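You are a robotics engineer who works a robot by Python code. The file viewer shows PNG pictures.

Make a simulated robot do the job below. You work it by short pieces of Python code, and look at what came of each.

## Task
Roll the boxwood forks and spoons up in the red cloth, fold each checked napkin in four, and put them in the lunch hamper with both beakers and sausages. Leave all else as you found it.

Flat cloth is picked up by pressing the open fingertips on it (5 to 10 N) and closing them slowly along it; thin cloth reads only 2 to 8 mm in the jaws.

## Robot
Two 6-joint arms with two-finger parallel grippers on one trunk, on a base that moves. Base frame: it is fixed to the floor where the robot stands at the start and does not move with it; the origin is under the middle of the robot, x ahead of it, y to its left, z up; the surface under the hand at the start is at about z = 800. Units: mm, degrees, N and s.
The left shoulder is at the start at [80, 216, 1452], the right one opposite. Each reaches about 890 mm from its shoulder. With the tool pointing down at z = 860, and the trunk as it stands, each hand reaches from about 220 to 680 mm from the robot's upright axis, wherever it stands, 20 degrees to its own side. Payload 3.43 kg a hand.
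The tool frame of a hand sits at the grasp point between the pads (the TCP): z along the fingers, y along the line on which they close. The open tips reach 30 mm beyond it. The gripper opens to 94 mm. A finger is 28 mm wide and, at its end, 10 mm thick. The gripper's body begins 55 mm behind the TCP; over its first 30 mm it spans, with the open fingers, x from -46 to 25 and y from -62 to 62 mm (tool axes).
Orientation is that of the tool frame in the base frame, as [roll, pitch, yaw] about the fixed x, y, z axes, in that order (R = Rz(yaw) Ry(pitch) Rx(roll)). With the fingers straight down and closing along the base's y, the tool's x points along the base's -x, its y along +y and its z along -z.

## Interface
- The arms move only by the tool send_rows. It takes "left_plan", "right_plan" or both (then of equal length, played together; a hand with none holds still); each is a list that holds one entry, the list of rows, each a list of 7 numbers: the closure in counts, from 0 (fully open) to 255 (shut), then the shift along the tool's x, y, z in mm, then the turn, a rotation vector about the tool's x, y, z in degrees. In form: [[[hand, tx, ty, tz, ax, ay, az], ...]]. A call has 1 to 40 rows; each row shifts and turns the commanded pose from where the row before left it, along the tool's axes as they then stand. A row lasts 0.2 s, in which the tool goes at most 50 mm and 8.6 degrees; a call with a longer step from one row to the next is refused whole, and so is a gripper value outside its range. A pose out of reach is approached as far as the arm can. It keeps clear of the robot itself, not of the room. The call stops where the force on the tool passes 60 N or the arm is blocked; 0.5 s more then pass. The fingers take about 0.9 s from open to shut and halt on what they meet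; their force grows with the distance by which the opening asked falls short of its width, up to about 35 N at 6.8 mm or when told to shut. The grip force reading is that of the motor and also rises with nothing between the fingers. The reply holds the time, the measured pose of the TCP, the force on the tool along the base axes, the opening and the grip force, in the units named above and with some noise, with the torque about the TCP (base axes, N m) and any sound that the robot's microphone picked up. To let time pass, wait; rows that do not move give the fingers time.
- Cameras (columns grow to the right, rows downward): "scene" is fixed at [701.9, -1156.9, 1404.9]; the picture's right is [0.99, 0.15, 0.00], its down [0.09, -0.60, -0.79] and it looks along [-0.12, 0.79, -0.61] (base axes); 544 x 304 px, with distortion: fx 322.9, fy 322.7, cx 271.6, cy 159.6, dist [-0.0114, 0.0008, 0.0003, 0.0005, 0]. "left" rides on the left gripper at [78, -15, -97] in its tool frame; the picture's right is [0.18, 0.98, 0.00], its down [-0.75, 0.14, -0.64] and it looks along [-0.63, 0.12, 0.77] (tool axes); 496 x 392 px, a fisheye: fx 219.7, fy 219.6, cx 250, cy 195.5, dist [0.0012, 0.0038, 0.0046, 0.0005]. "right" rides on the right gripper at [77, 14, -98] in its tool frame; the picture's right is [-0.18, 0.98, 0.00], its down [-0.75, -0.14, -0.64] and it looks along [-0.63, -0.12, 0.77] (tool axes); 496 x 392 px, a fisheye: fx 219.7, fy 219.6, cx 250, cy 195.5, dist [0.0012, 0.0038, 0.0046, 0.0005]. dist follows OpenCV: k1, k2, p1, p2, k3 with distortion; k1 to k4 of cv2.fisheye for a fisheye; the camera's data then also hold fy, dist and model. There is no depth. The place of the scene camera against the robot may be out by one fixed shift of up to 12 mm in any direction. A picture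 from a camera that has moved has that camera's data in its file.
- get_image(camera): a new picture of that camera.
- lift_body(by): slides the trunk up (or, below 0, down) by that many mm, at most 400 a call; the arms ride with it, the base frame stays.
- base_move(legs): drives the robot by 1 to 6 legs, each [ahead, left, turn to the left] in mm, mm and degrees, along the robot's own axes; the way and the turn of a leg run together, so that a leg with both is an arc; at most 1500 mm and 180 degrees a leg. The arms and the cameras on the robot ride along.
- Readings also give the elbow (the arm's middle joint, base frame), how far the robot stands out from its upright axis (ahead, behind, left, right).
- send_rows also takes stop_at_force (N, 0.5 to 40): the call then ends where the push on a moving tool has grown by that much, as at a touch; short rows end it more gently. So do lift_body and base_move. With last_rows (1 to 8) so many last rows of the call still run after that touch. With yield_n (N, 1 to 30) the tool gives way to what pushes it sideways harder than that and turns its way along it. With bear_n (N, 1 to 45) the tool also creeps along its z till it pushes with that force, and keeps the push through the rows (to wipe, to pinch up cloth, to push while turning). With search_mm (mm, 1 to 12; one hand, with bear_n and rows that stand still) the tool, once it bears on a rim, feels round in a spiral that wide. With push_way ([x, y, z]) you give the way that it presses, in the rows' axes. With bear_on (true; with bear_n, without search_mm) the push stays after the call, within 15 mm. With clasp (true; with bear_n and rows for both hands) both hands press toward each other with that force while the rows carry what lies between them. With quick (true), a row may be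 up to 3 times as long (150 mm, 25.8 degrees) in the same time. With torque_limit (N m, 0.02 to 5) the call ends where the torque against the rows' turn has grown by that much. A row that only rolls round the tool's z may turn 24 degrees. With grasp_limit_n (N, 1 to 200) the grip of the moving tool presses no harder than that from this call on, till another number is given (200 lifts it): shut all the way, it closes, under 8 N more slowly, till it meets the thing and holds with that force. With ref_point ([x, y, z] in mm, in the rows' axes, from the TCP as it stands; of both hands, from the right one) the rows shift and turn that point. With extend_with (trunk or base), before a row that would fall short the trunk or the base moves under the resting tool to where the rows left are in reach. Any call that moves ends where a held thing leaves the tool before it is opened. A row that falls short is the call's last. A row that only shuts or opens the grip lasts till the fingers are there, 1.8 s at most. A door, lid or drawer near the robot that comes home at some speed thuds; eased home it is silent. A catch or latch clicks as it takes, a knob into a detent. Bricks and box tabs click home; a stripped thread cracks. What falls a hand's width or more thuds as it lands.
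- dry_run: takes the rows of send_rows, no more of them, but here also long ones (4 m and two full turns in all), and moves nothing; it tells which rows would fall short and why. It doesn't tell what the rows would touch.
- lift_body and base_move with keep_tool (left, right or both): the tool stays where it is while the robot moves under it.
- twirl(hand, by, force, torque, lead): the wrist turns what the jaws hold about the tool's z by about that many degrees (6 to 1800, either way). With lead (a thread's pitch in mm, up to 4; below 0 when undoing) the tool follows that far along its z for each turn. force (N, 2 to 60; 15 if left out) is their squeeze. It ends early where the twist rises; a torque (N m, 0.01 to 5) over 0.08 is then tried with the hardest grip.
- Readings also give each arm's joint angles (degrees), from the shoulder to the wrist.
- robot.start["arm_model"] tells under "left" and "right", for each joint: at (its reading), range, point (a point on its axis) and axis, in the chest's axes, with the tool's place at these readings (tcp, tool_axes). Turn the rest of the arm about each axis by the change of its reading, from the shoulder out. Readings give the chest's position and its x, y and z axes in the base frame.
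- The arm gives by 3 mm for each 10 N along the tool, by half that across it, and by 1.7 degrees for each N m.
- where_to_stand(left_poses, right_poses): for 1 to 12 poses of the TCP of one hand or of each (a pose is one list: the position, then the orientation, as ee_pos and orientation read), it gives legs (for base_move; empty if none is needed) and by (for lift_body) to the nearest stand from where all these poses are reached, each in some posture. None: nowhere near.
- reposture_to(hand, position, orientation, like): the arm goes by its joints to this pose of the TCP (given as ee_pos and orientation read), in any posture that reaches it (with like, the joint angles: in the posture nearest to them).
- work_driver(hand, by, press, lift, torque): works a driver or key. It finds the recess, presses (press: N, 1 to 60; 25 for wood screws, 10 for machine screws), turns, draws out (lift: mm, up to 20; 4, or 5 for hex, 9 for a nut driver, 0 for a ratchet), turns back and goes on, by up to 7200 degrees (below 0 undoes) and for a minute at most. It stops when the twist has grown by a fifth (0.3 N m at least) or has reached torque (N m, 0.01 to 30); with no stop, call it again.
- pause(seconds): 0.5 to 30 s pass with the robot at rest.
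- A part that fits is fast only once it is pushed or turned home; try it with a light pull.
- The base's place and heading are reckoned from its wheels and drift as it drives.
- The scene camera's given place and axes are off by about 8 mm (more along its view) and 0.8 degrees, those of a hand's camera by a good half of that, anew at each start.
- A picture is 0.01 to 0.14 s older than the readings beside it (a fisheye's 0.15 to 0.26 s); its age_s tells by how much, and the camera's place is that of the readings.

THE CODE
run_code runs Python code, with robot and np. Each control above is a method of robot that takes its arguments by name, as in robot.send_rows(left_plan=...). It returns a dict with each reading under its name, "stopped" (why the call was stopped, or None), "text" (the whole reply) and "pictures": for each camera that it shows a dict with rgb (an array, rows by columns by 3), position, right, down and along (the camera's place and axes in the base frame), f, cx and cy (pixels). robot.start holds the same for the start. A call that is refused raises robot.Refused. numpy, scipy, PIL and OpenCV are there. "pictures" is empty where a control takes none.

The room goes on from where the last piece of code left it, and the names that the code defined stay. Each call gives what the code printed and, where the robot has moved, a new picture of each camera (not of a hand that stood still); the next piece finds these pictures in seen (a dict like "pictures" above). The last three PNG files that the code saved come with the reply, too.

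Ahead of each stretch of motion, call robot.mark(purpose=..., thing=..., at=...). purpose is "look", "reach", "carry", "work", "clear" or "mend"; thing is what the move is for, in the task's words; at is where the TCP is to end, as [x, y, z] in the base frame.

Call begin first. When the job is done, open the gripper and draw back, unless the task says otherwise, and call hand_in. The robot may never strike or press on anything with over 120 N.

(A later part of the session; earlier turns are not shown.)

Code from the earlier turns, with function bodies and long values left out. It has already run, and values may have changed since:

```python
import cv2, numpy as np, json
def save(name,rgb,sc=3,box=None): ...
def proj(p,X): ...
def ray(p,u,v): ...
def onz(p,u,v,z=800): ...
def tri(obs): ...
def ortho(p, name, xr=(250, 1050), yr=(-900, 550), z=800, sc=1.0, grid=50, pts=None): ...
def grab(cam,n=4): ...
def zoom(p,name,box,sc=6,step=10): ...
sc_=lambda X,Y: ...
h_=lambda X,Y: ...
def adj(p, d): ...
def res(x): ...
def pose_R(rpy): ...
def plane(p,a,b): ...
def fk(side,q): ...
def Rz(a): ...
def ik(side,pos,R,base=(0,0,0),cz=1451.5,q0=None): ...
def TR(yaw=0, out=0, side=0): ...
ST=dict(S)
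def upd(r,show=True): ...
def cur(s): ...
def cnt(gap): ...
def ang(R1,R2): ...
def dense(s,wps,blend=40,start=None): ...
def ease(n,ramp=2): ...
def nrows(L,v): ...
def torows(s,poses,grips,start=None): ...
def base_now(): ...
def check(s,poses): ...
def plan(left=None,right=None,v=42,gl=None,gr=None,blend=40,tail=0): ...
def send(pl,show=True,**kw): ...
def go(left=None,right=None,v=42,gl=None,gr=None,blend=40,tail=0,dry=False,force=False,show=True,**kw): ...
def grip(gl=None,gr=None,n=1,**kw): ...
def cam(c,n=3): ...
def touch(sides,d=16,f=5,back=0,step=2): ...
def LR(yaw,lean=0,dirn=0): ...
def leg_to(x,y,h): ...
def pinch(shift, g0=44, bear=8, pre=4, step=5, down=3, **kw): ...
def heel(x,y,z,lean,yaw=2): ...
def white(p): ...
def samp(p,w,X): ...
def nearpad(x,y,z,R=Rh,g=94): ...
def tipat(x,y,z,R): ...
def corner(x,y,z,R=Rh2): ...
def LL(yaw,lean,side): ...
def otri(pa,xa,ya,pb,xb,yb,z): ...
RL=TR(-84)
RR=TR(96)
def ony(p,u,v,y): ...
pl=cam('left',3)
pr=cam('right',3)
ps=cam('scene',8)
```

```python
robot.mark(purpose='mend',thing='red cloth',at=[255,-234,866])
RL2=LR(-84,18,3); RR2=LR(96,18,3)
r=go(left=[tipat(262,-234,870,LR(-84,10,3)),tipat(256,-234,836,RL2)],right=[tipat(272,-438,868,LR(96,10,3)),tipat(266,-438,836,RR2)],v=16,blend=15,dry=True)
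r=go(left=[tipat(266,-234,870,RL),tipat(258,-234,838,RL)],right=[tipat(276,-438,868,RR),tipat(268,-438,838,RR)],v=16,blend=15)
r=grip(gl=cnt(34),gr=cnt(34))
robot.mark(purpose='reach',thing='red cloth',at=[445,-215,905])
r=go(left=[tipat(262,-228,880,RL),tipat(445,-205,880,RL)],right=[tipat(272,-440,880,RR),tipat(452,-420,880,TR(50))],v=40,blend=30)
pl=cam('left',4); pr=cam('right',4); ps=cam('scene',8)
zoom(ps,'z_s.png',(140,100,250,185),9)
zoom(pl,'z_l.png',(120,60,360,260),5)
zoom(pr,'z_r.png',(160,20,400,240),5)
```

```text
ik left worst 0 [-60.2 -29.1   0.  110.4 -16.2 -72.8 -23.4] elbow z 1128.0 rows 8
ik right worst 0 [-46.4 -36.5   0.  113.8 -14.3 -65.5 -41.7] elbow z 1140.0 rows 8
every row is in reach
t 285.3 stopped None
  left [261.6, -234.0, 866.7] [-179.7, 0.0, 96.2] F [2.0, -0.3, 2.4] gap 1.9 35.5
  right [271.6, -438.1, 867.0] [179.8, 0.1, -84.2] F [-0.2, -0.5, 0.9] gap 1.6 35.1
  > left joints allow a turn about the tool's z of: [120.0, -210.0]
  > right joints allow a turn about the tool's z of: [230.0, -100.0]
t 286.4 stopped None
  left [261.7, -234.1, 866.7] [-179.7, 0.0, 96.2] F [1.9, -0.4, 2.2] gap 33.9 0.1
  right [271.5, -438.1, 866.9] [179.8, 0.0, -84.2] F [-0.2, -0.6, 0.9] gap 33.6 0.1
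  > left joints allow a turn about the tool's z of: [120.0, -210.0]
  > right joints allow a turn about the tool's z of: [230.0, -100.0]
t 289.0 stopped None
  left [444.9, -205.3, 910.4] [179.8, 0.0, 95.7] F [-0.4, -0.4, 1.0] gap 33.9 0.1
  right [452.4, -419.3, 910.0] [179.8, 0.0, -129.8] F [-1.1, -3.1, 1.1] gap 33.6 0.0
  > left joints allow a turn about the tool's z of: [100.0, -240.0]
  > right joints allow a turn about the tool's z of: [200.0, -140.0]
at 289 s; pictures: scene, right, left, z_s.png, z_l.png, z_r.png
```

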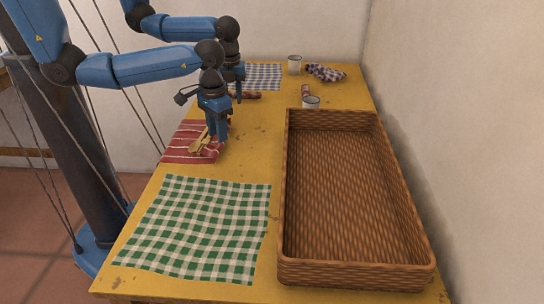

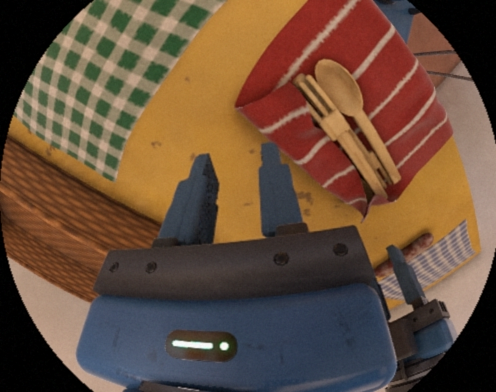

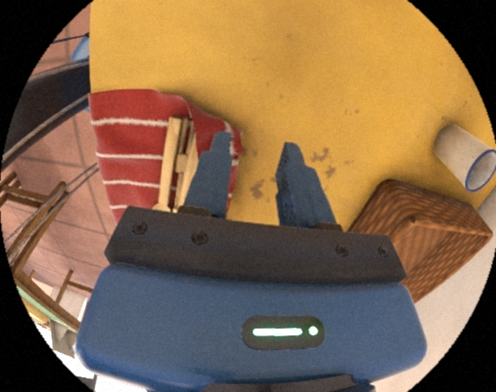

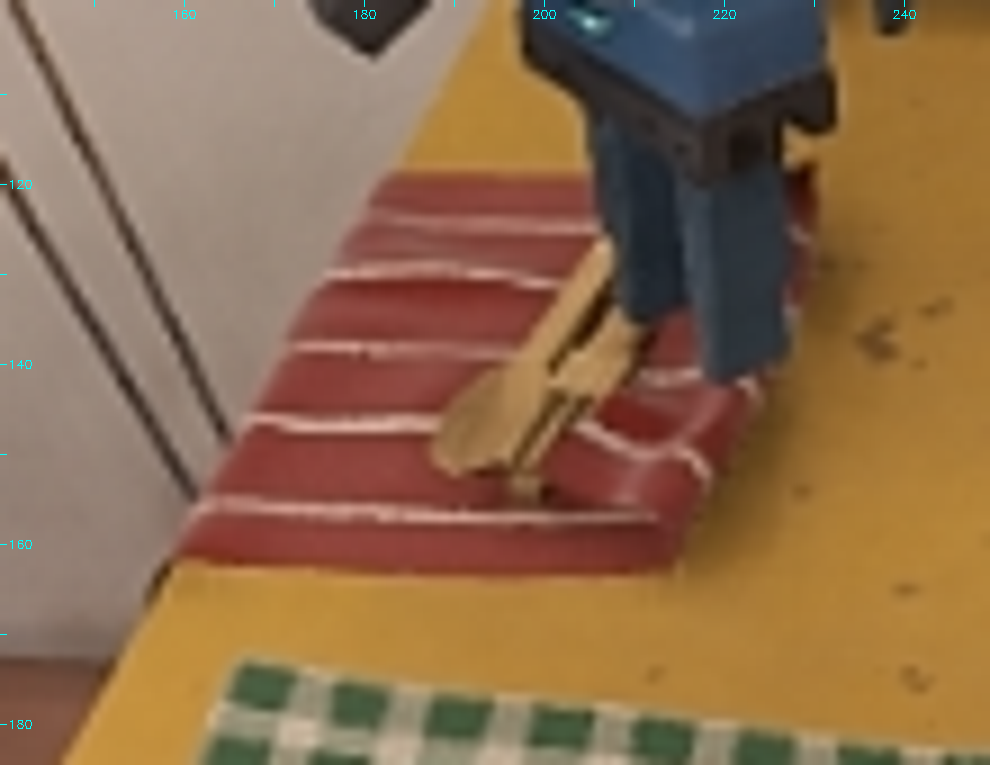

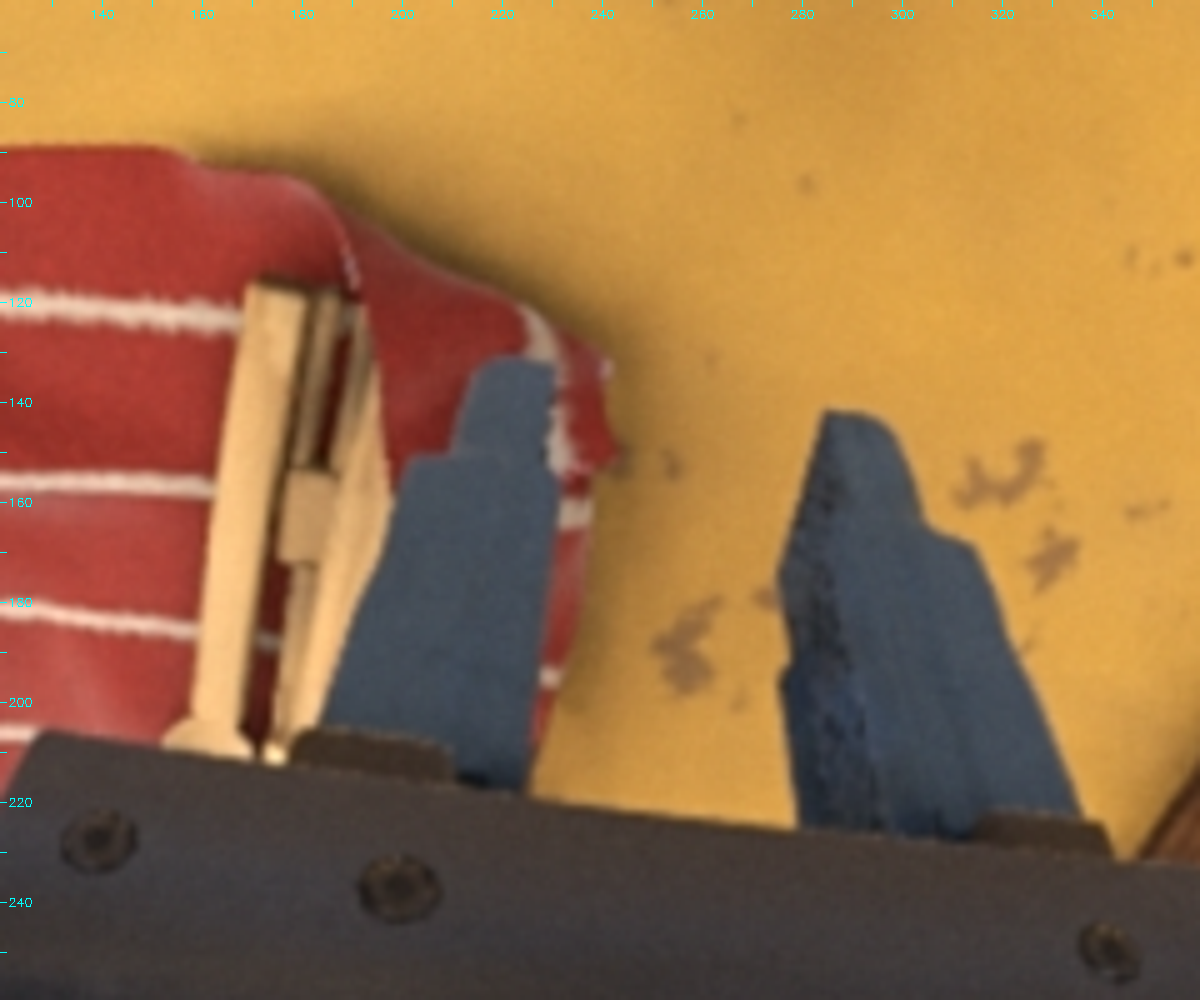

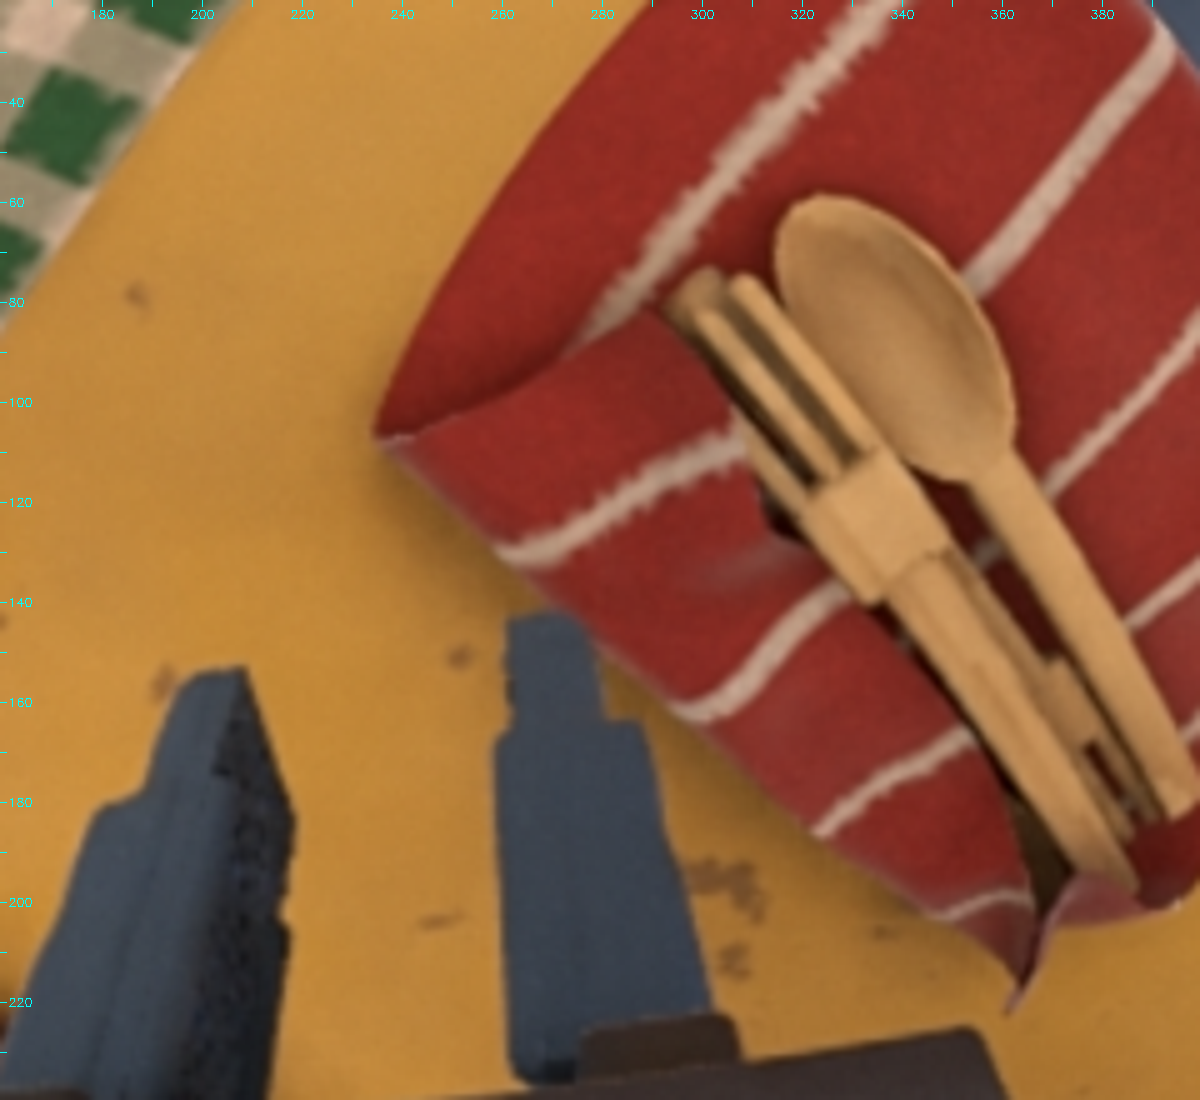

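```python
print('apex',tri([(pl,243,151),(pr,361,222),(ps,229.5,117.3)]))
print('cornerL',tri([(pl,197.5,158),(pr,374,195)]))
print('foldR',tri([(pr,234.5,107),(ps,213.5,161)]))
print('cornerR',tri([(pr,289.5,81),(ps,200.5,154)]))
print('s5 edge',tri([(pr,308,107),(ps,203.7,146.3)]))
for nm,u,v in [('s5fold',260,130),('s4fold',296,162),('s3fold',323,186),('s2fold',347,203),('s4edge',329,137),('s3edge',354,167),('s2edge',366,199),('pleat',313,125),('bowl',324,59),('handle',302,73)]:
    print(nm,np.round(onz(pr,u,v,812),0),np.round(onz(pr,u,v,822),0))
ortho(pr,'o_r.png',(260,500),(-470,-180),815,3.4,20)
ortho(pl,'o_l.png',(260,500),(-420,-130),815,3.4,20)
```

```text
apex (array([ 440.10462938, -229.53713825,  831.56385247]), [array([-1.2,  0.7]), array([ 0.8, -1. ]), array([ 0.8, -0.1])])
cornerL (array([ 403.26184317, -250.64440971,  826.06033049]), [array([2.8, 0.8]), array([ 1.9, -1.2])])
foldR (array([ 441.00943039, -439.03966924,  805.06460231]), [array([ 0.2, -2.2]), array([ 0.6, -0.4])])
cornerR (array([ 390.81482474, -415.71946513,  806.55571032]), [array([-0.3,  1.2]), array([-0.4,  0.1])])
s5 edge (array([ 395.27839877, -389.75831042,  817.73667301]), [array([ 0., -0.]), array([-0., -0.])])
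s5fold [ 444. -405.  812.] [ 441. -408.  822.]
s4fold [ 446. -352.  812.] [ 443. -358.  822.]
s3fold [ 447. -303.  812.] [ 444. -311.  822.]
s2fold [ 442. -254.  812.] [ 439. -265.  822.]
s4edge [ 402. -348.  812.] [ 401. -354.  822.]
s3edge [ 404. -295.  812.] [ 403. -304.  822.]
s2edge [ 420. -238.  812.] [ 418. -250.  822.]
pleat [ 405. -370.  812.] [ 404. -375.  822.]
bowl [ 353. -410.  812.] [ 354. -413.  822.]
handle [ 376. -415.  812.] [ 377. -417.  822.]
at 289 s; pictures: o_r.png, o_l.png
```

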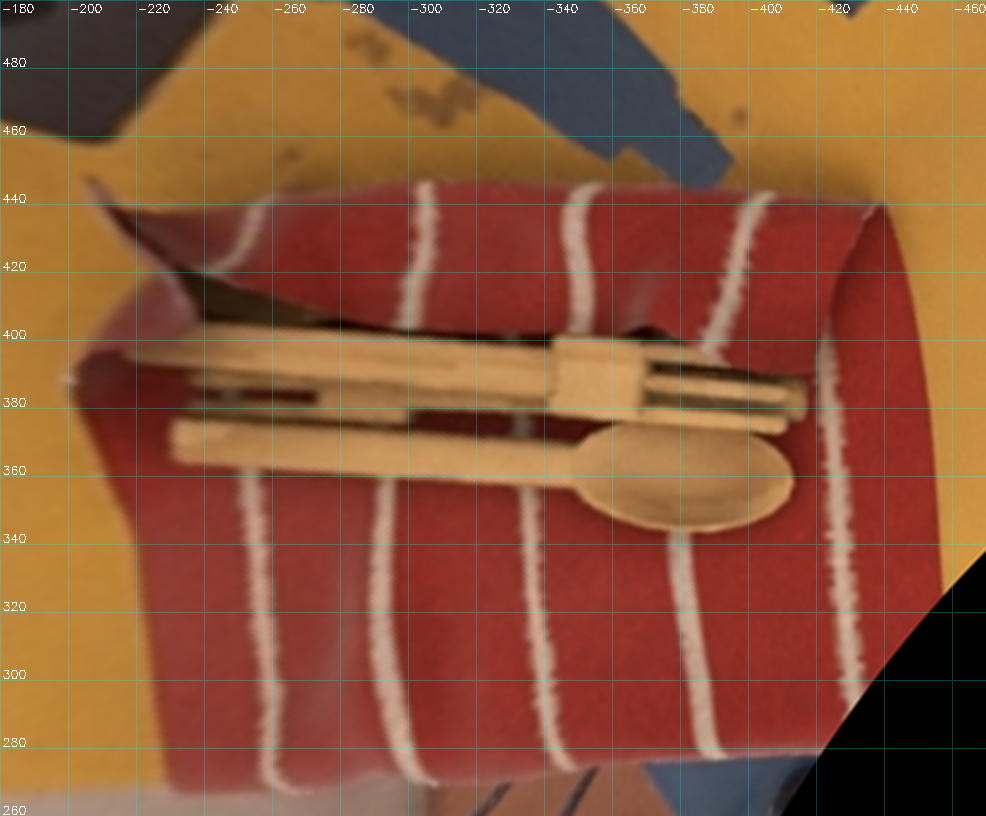

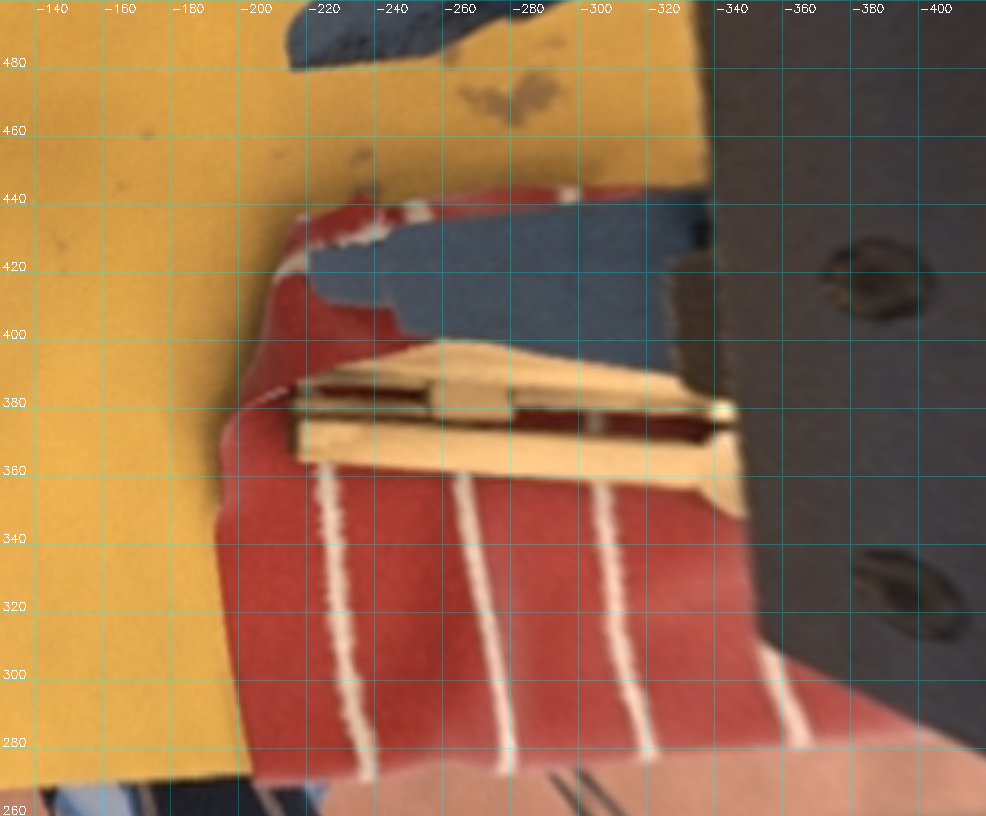

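```python
RL=TR(-84); RR=TR(3)
robot.mark(purpose='reach',thing='red cloth',at=[421,-414,836])
r=go(left=[tipat(439,-228,850,RL),tipat(439,-230,818,RL)],right=[tipat(424,-415,845,TR(8)),tipat(421,-414,807,RR)],v=18,blend=12,gl=cnt(34),gr=cnt(44),tail=1)
pl=cam('left',3); pr=cam('right',3)
zoom(pl,'z_l.png',(150,60,350,220),5)
zoom(pr,'z_r.png',(140,40,340,220),5)
```

```text
t 292.9 stopped None
  left [438.4, -230.4, 847.9] [-179.8, 0.0, 96.2] F [0.5, -1.7, 1.4] gap 33.9 0.0
  right [421.5, -414.1, 841.1] [179.8, 0.3, -177.0] F [-0.8, -5.9, 14.2] gap 43.2 0.2
  > left joints allow a turn about the tool's z of: [100.0, -230.0]
  > right joints allow a turn about the tool's z of: [150.0, -190.0]
at 293 s; pictures: scene, right, left, z_l.png, z_r.png
```

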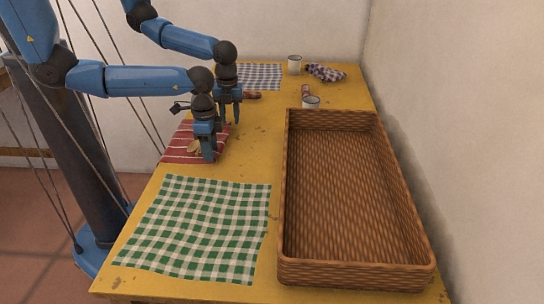

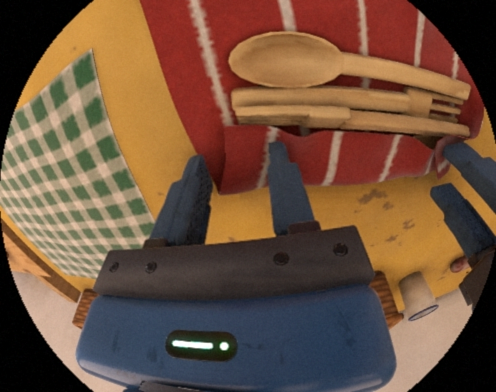

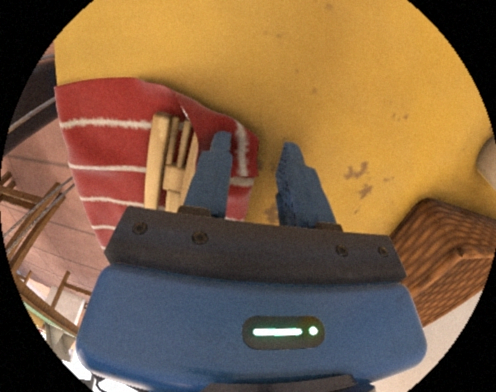

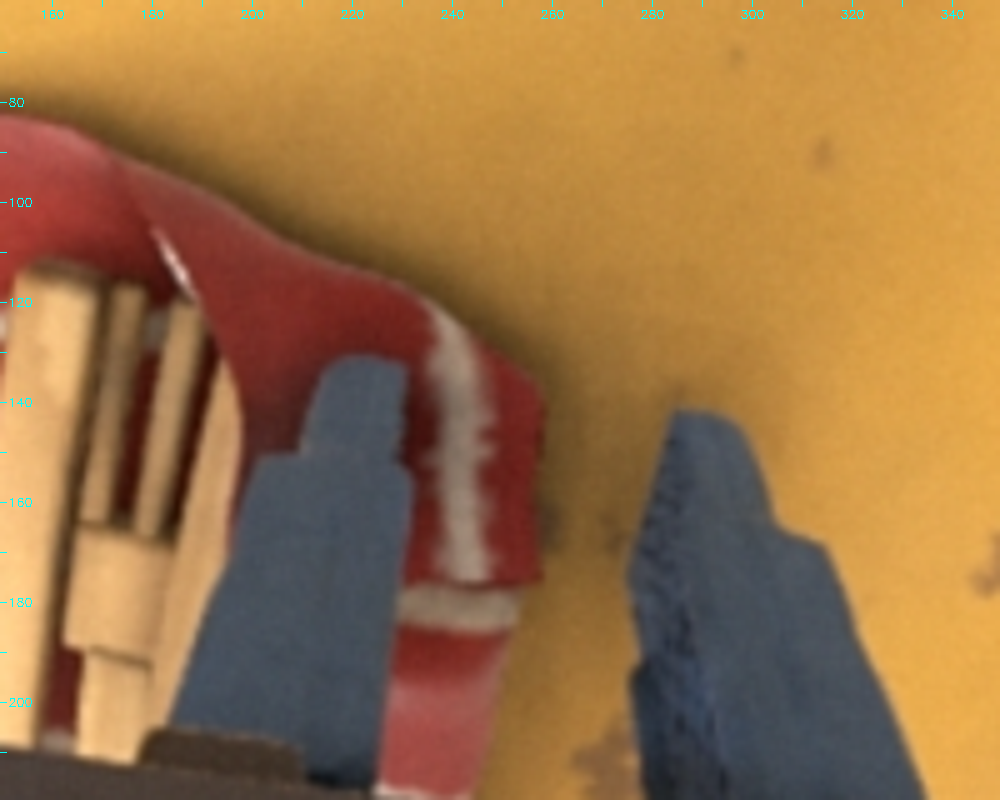

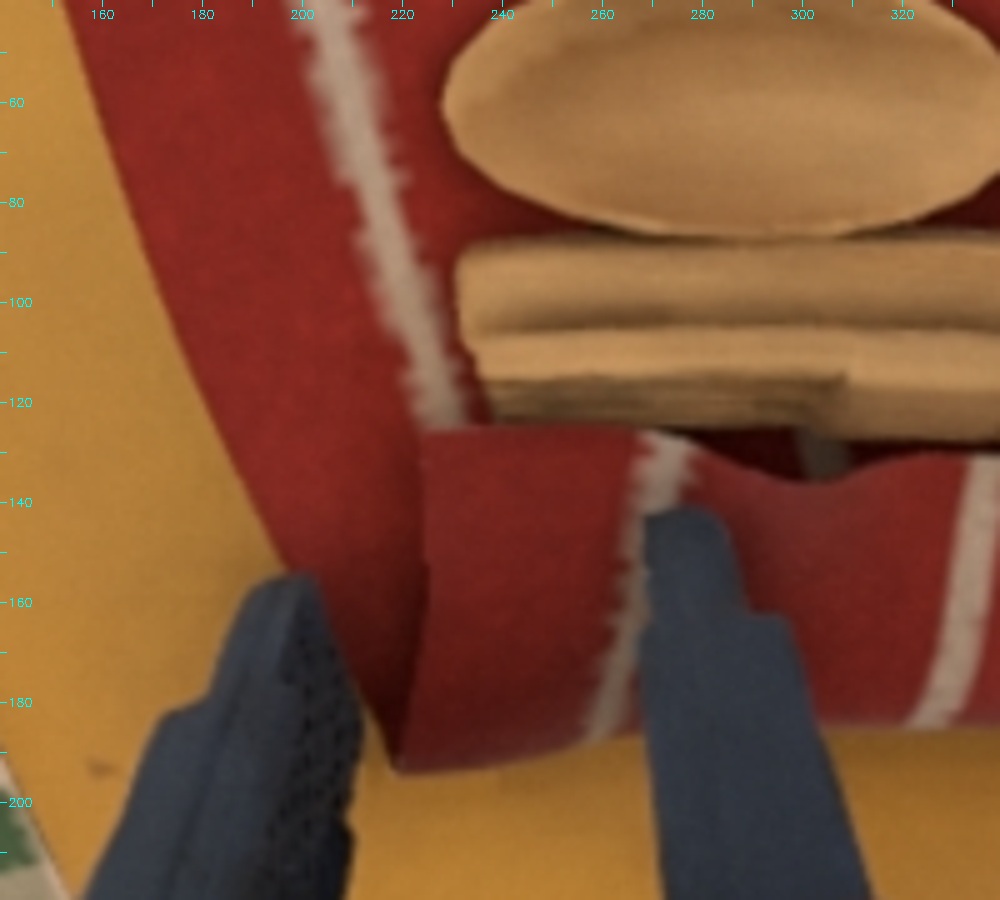

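```python
RR=LR(3,6,93)
robot.mark(purpose='reach',thing='red cloth',at=[421,-414,839])
r=go(right=[tipat(421,-414,807,RR)],v=5,show=False)
r=go(left=[tipat(435,-230,818,RL)],right=[tipat(421,-411,809,RR)],v=0.6,gl=lambda u:cnt(34*(1-u)),gr=lambda u:cnt(44*(1-u)))
r=grip(gl=255,gr=255)
pl=cam('left',3); pr=cam('right',3)
zoom(pl,'z_l.png',(150,60,350,220),5)
zoom(pr,'z_r.png',(140,40,340,220),5)
```

```text
t 302.1 stopped None
  left [435.5, -229.6, 847.8] [179.8, 0.1, 96.1] F [1.2, -1.3, 0.9] gap 0.0 26.9
  right [421.0, -414.8, 839.0] [174.7, 0.2, -177.1] F [1.5, -4.2, 16.3] gap 7.0 4.8
  > left joints allow a turn about the tool's z of: [100.0, -230.0]
  > right joints allow a turn about the tool's z of: [150.0, -180.0]
t 302.5 stopped None
  left [435.5, -229.6, 847.8] [179.8, 0.1, 96.1] F [1.3, -1.3, 0.8] gap 0.0 27.2
  right [421.0, -414.8, 839.0] [174.7, 0.2, -177.1] F [1.4, -4.3, 16.3] gap 7.0 4.9
  > left joints allow a turn about the tool's z of: [100.0, -230.0]
  > right joints allow a turn about the tool's z of: [150.0, -180.0]
at 303 s; pictures: scene, right, left, z_l.png, z_r.png
```

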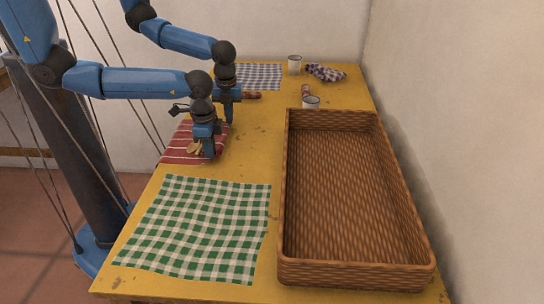

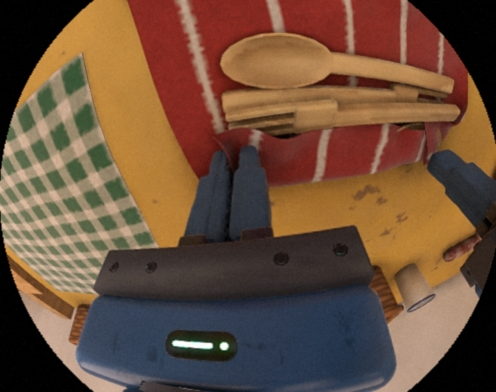

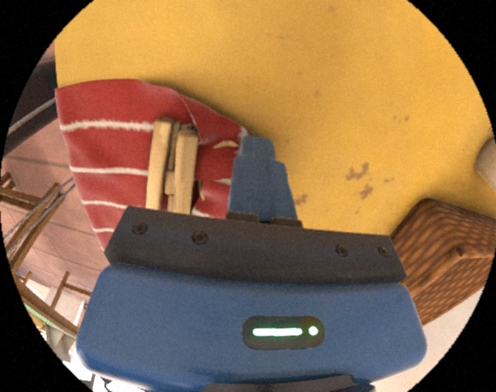

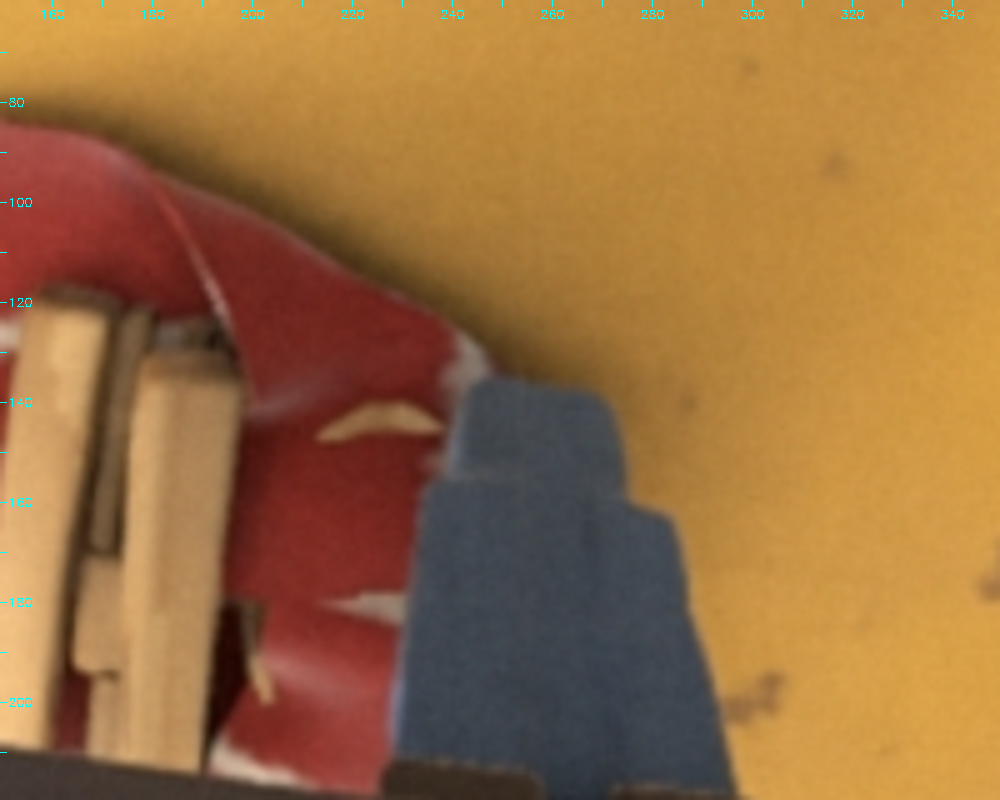

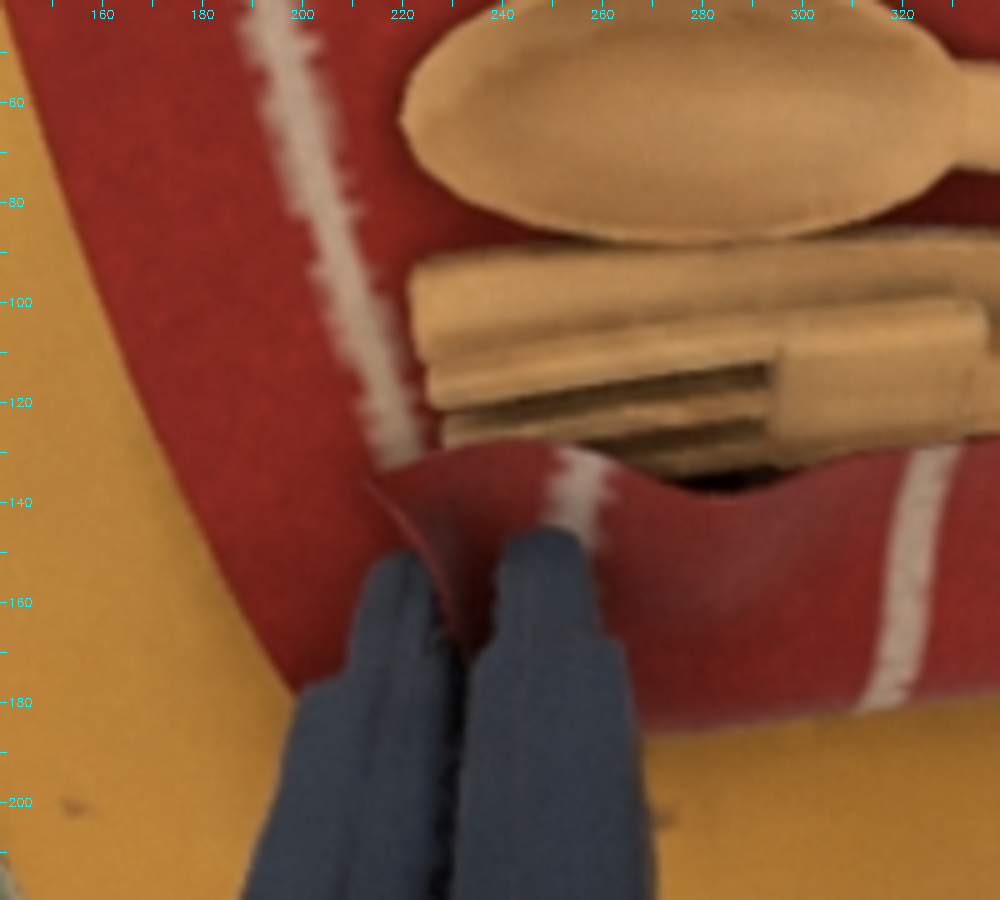

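```python
robot.mark(purpose='mend',thing='red cloth',at=[437,-222,880])
r=go(left=[tipat(440,-226,835,RL),tipat(440,-222,852,RL)],right=[tipat(424,-411,815,RR),tipat(432,-413,826,RR)],v=10,blend=5,gl=lambda u:cnt(40*u),tail=2)
pl=cam('left',3); pr=cam('right',3); ps=cam('scene',6)
zoom(ps,'z_s.png',(150,100,250,175),10)
zoom(pl,'z_l.png',(150,60,350,220),5)
zoom(pr,'z_r.png',(180,40,480,220),4)
```

```text
t 305.4 stopped None
  left [441.0, -221.5, 882.1] [-179.9, -0.1, 95.8] F [1.2, -0.1, 0.0] gap 40.0 0.0
  right [431.3, -415.3, 849.4] [174.1, -0.2, -176.8] F [-1.2, -2.9, -0.9] gap 1.9 34.6
  > left joints allow a turn about the tool's z of: [100.0, -230.0]
  > right joints allow a turn about the tool's z of: [150.0, -180.0]
at 306 s; pictures: scene, right, left, z_s.png, z_l.png, z_r.png
```

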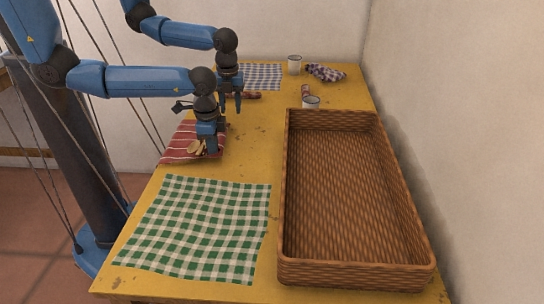

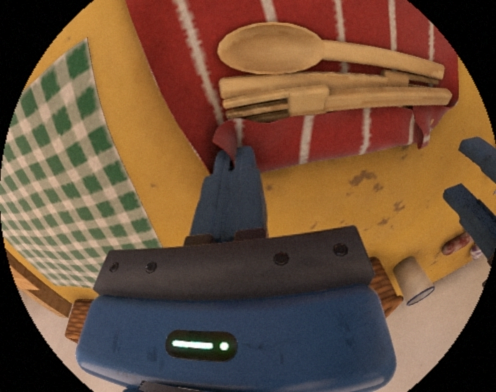

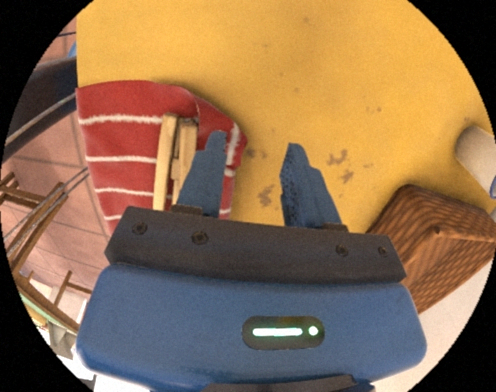

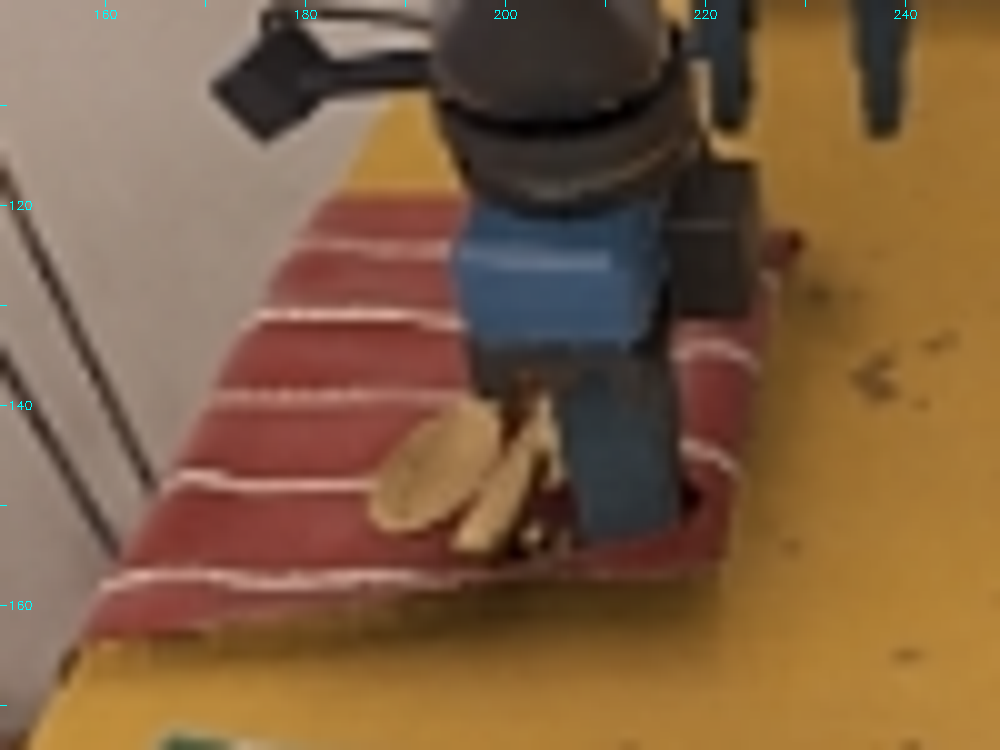

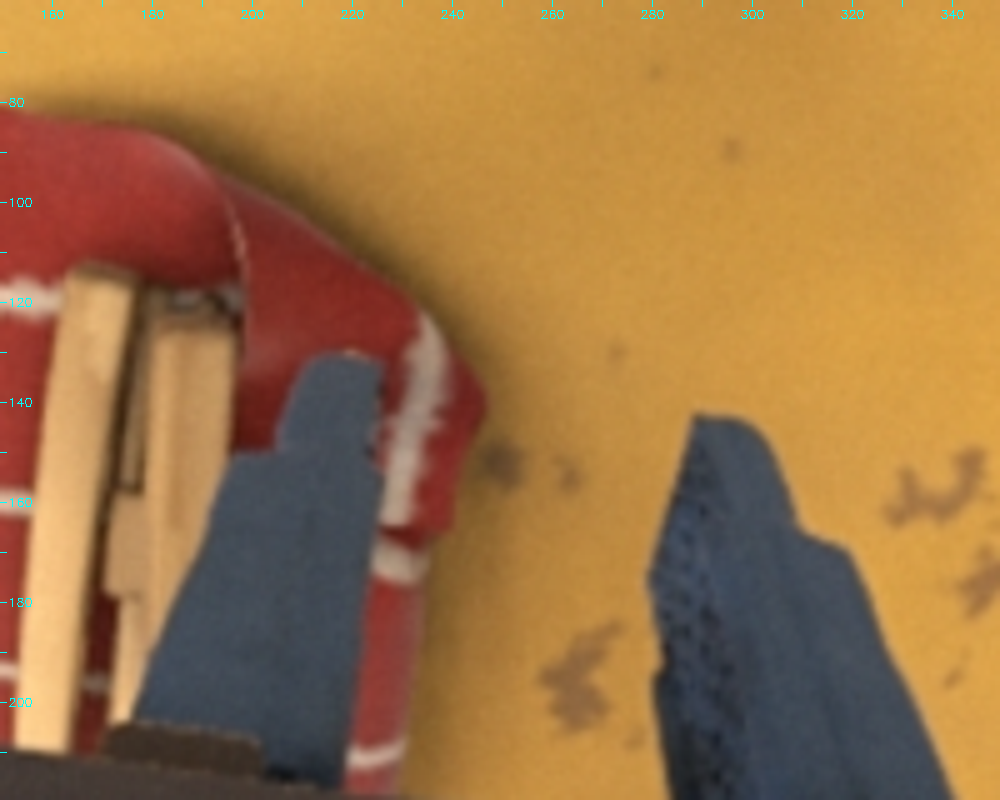

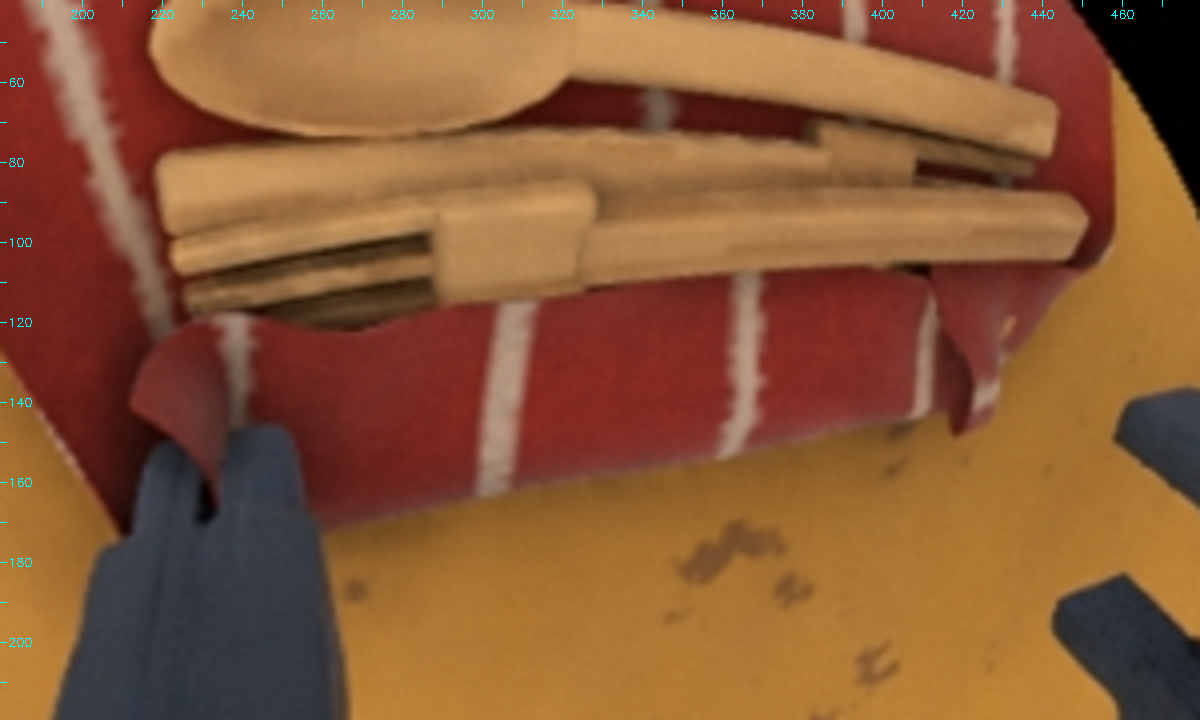

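```python
RL=TR(3)
robot.mark(purpose='reach',thing='red cloth',at=[422,-252,866])
r=go(left=[tipat(430,-238,850,TR(-40)),tipat(422,-250,838,RL)],v=25,gl=cnt(42))
pl=cam('left',4); pr=cam('right',3)
zoom(pl,'z_l.png',(130,40,350,220),5)
ortho(pl,'o_l.png',(330,470),(-340,-180),814,5,20)
```

```text
t 310.2 stopped None
  left [421.8, -250.5, 867.8] [-179.9, -0.2, -176.8] F [0.7, -1.0, 1.1] gap 42.9 0.0
  right [431.2, -415.3, 849.2] [174.1, -0.2, -176.8] F [-1.0, -2.9, -0.9] gap 1.9 34.5
  > left joints allow a turn about the tool's z of: [200.0, -140.0]
at 311 s; pictures: scene, left, z_l.png, o_l.png
```

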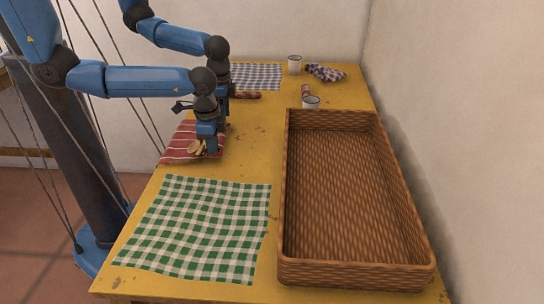

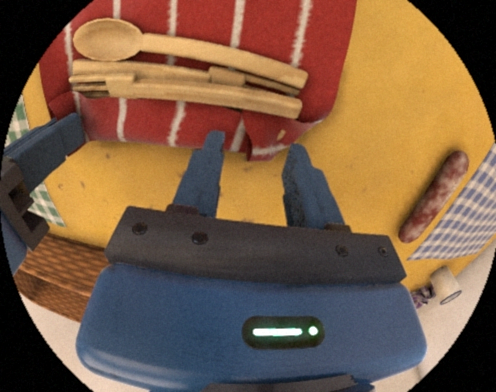

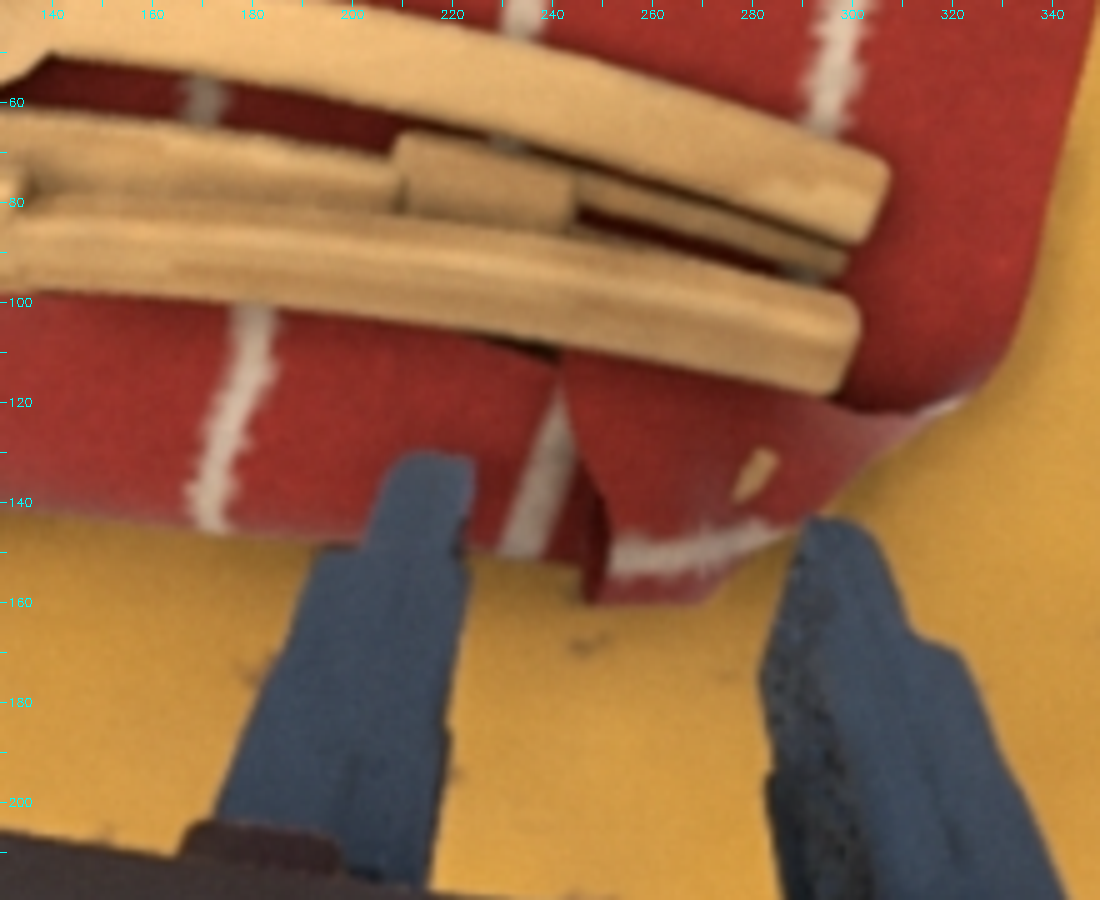

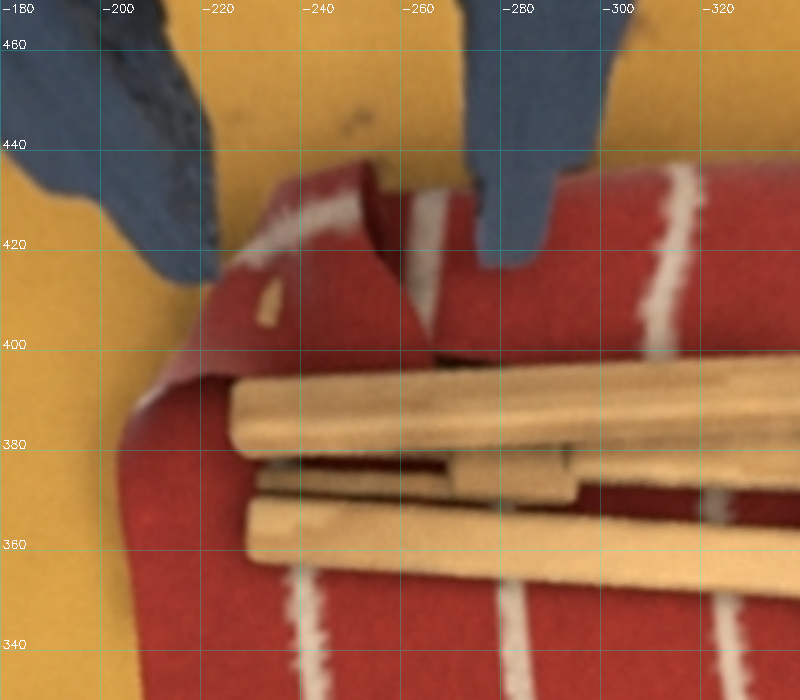

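```python
robot.mark(purpose='reach',thing='red cloth',at=[414,-262,845])
r=go(left=[tipat(414,-262,819,RL)],right=[tipat(428,-402,820,LR(3,10,93))],v=10,gl=cnt(42),tail=1)
r=pinch({'left':(0,0)},g0=42,bear=4,step=4.3,down=3)
pl=cam('left',4); pr=cam('right',3)
zoom(pl,'z_l.png',(130,40,350,220),5)
zoom(pr,'z_r.png',(180,40,480,220),4)
```

```text
t 311.9 stopped None
  left [413.8, -261.8, 849.0] [179.9, 0.2, -177.3] F [1.8, -0.2, 1.5] gap 42.9 0.1
  right [428.4, -408.3, 849.6] [169.9, -0.2, -177.1] F [-1.1, -4.6, -0.5] gap 1.9 34.9
  > left joints allow a turn about the tool's z of: [200.0, -140.0]
  > right joints allow a turn about the tool's z of: [160.0, -180.0]
t 316.9 stopped None
  left [413.8, -262.1, 842.0] [179.9, 0.3, -177.2] F [0.8, 0.5, 5.4] gap 0.0 27.4
  right [428.3, -408.3, 849.7] [170.0, -0.2, -177.1] F [-1.2, -4.8, -0.3] gap 1.9 34.8
  > left joints allow a turn about the tool's z of: [200.0, -140.0]
at 317 s; pictures: scene, right, left, z_l.png, z_r.png
```

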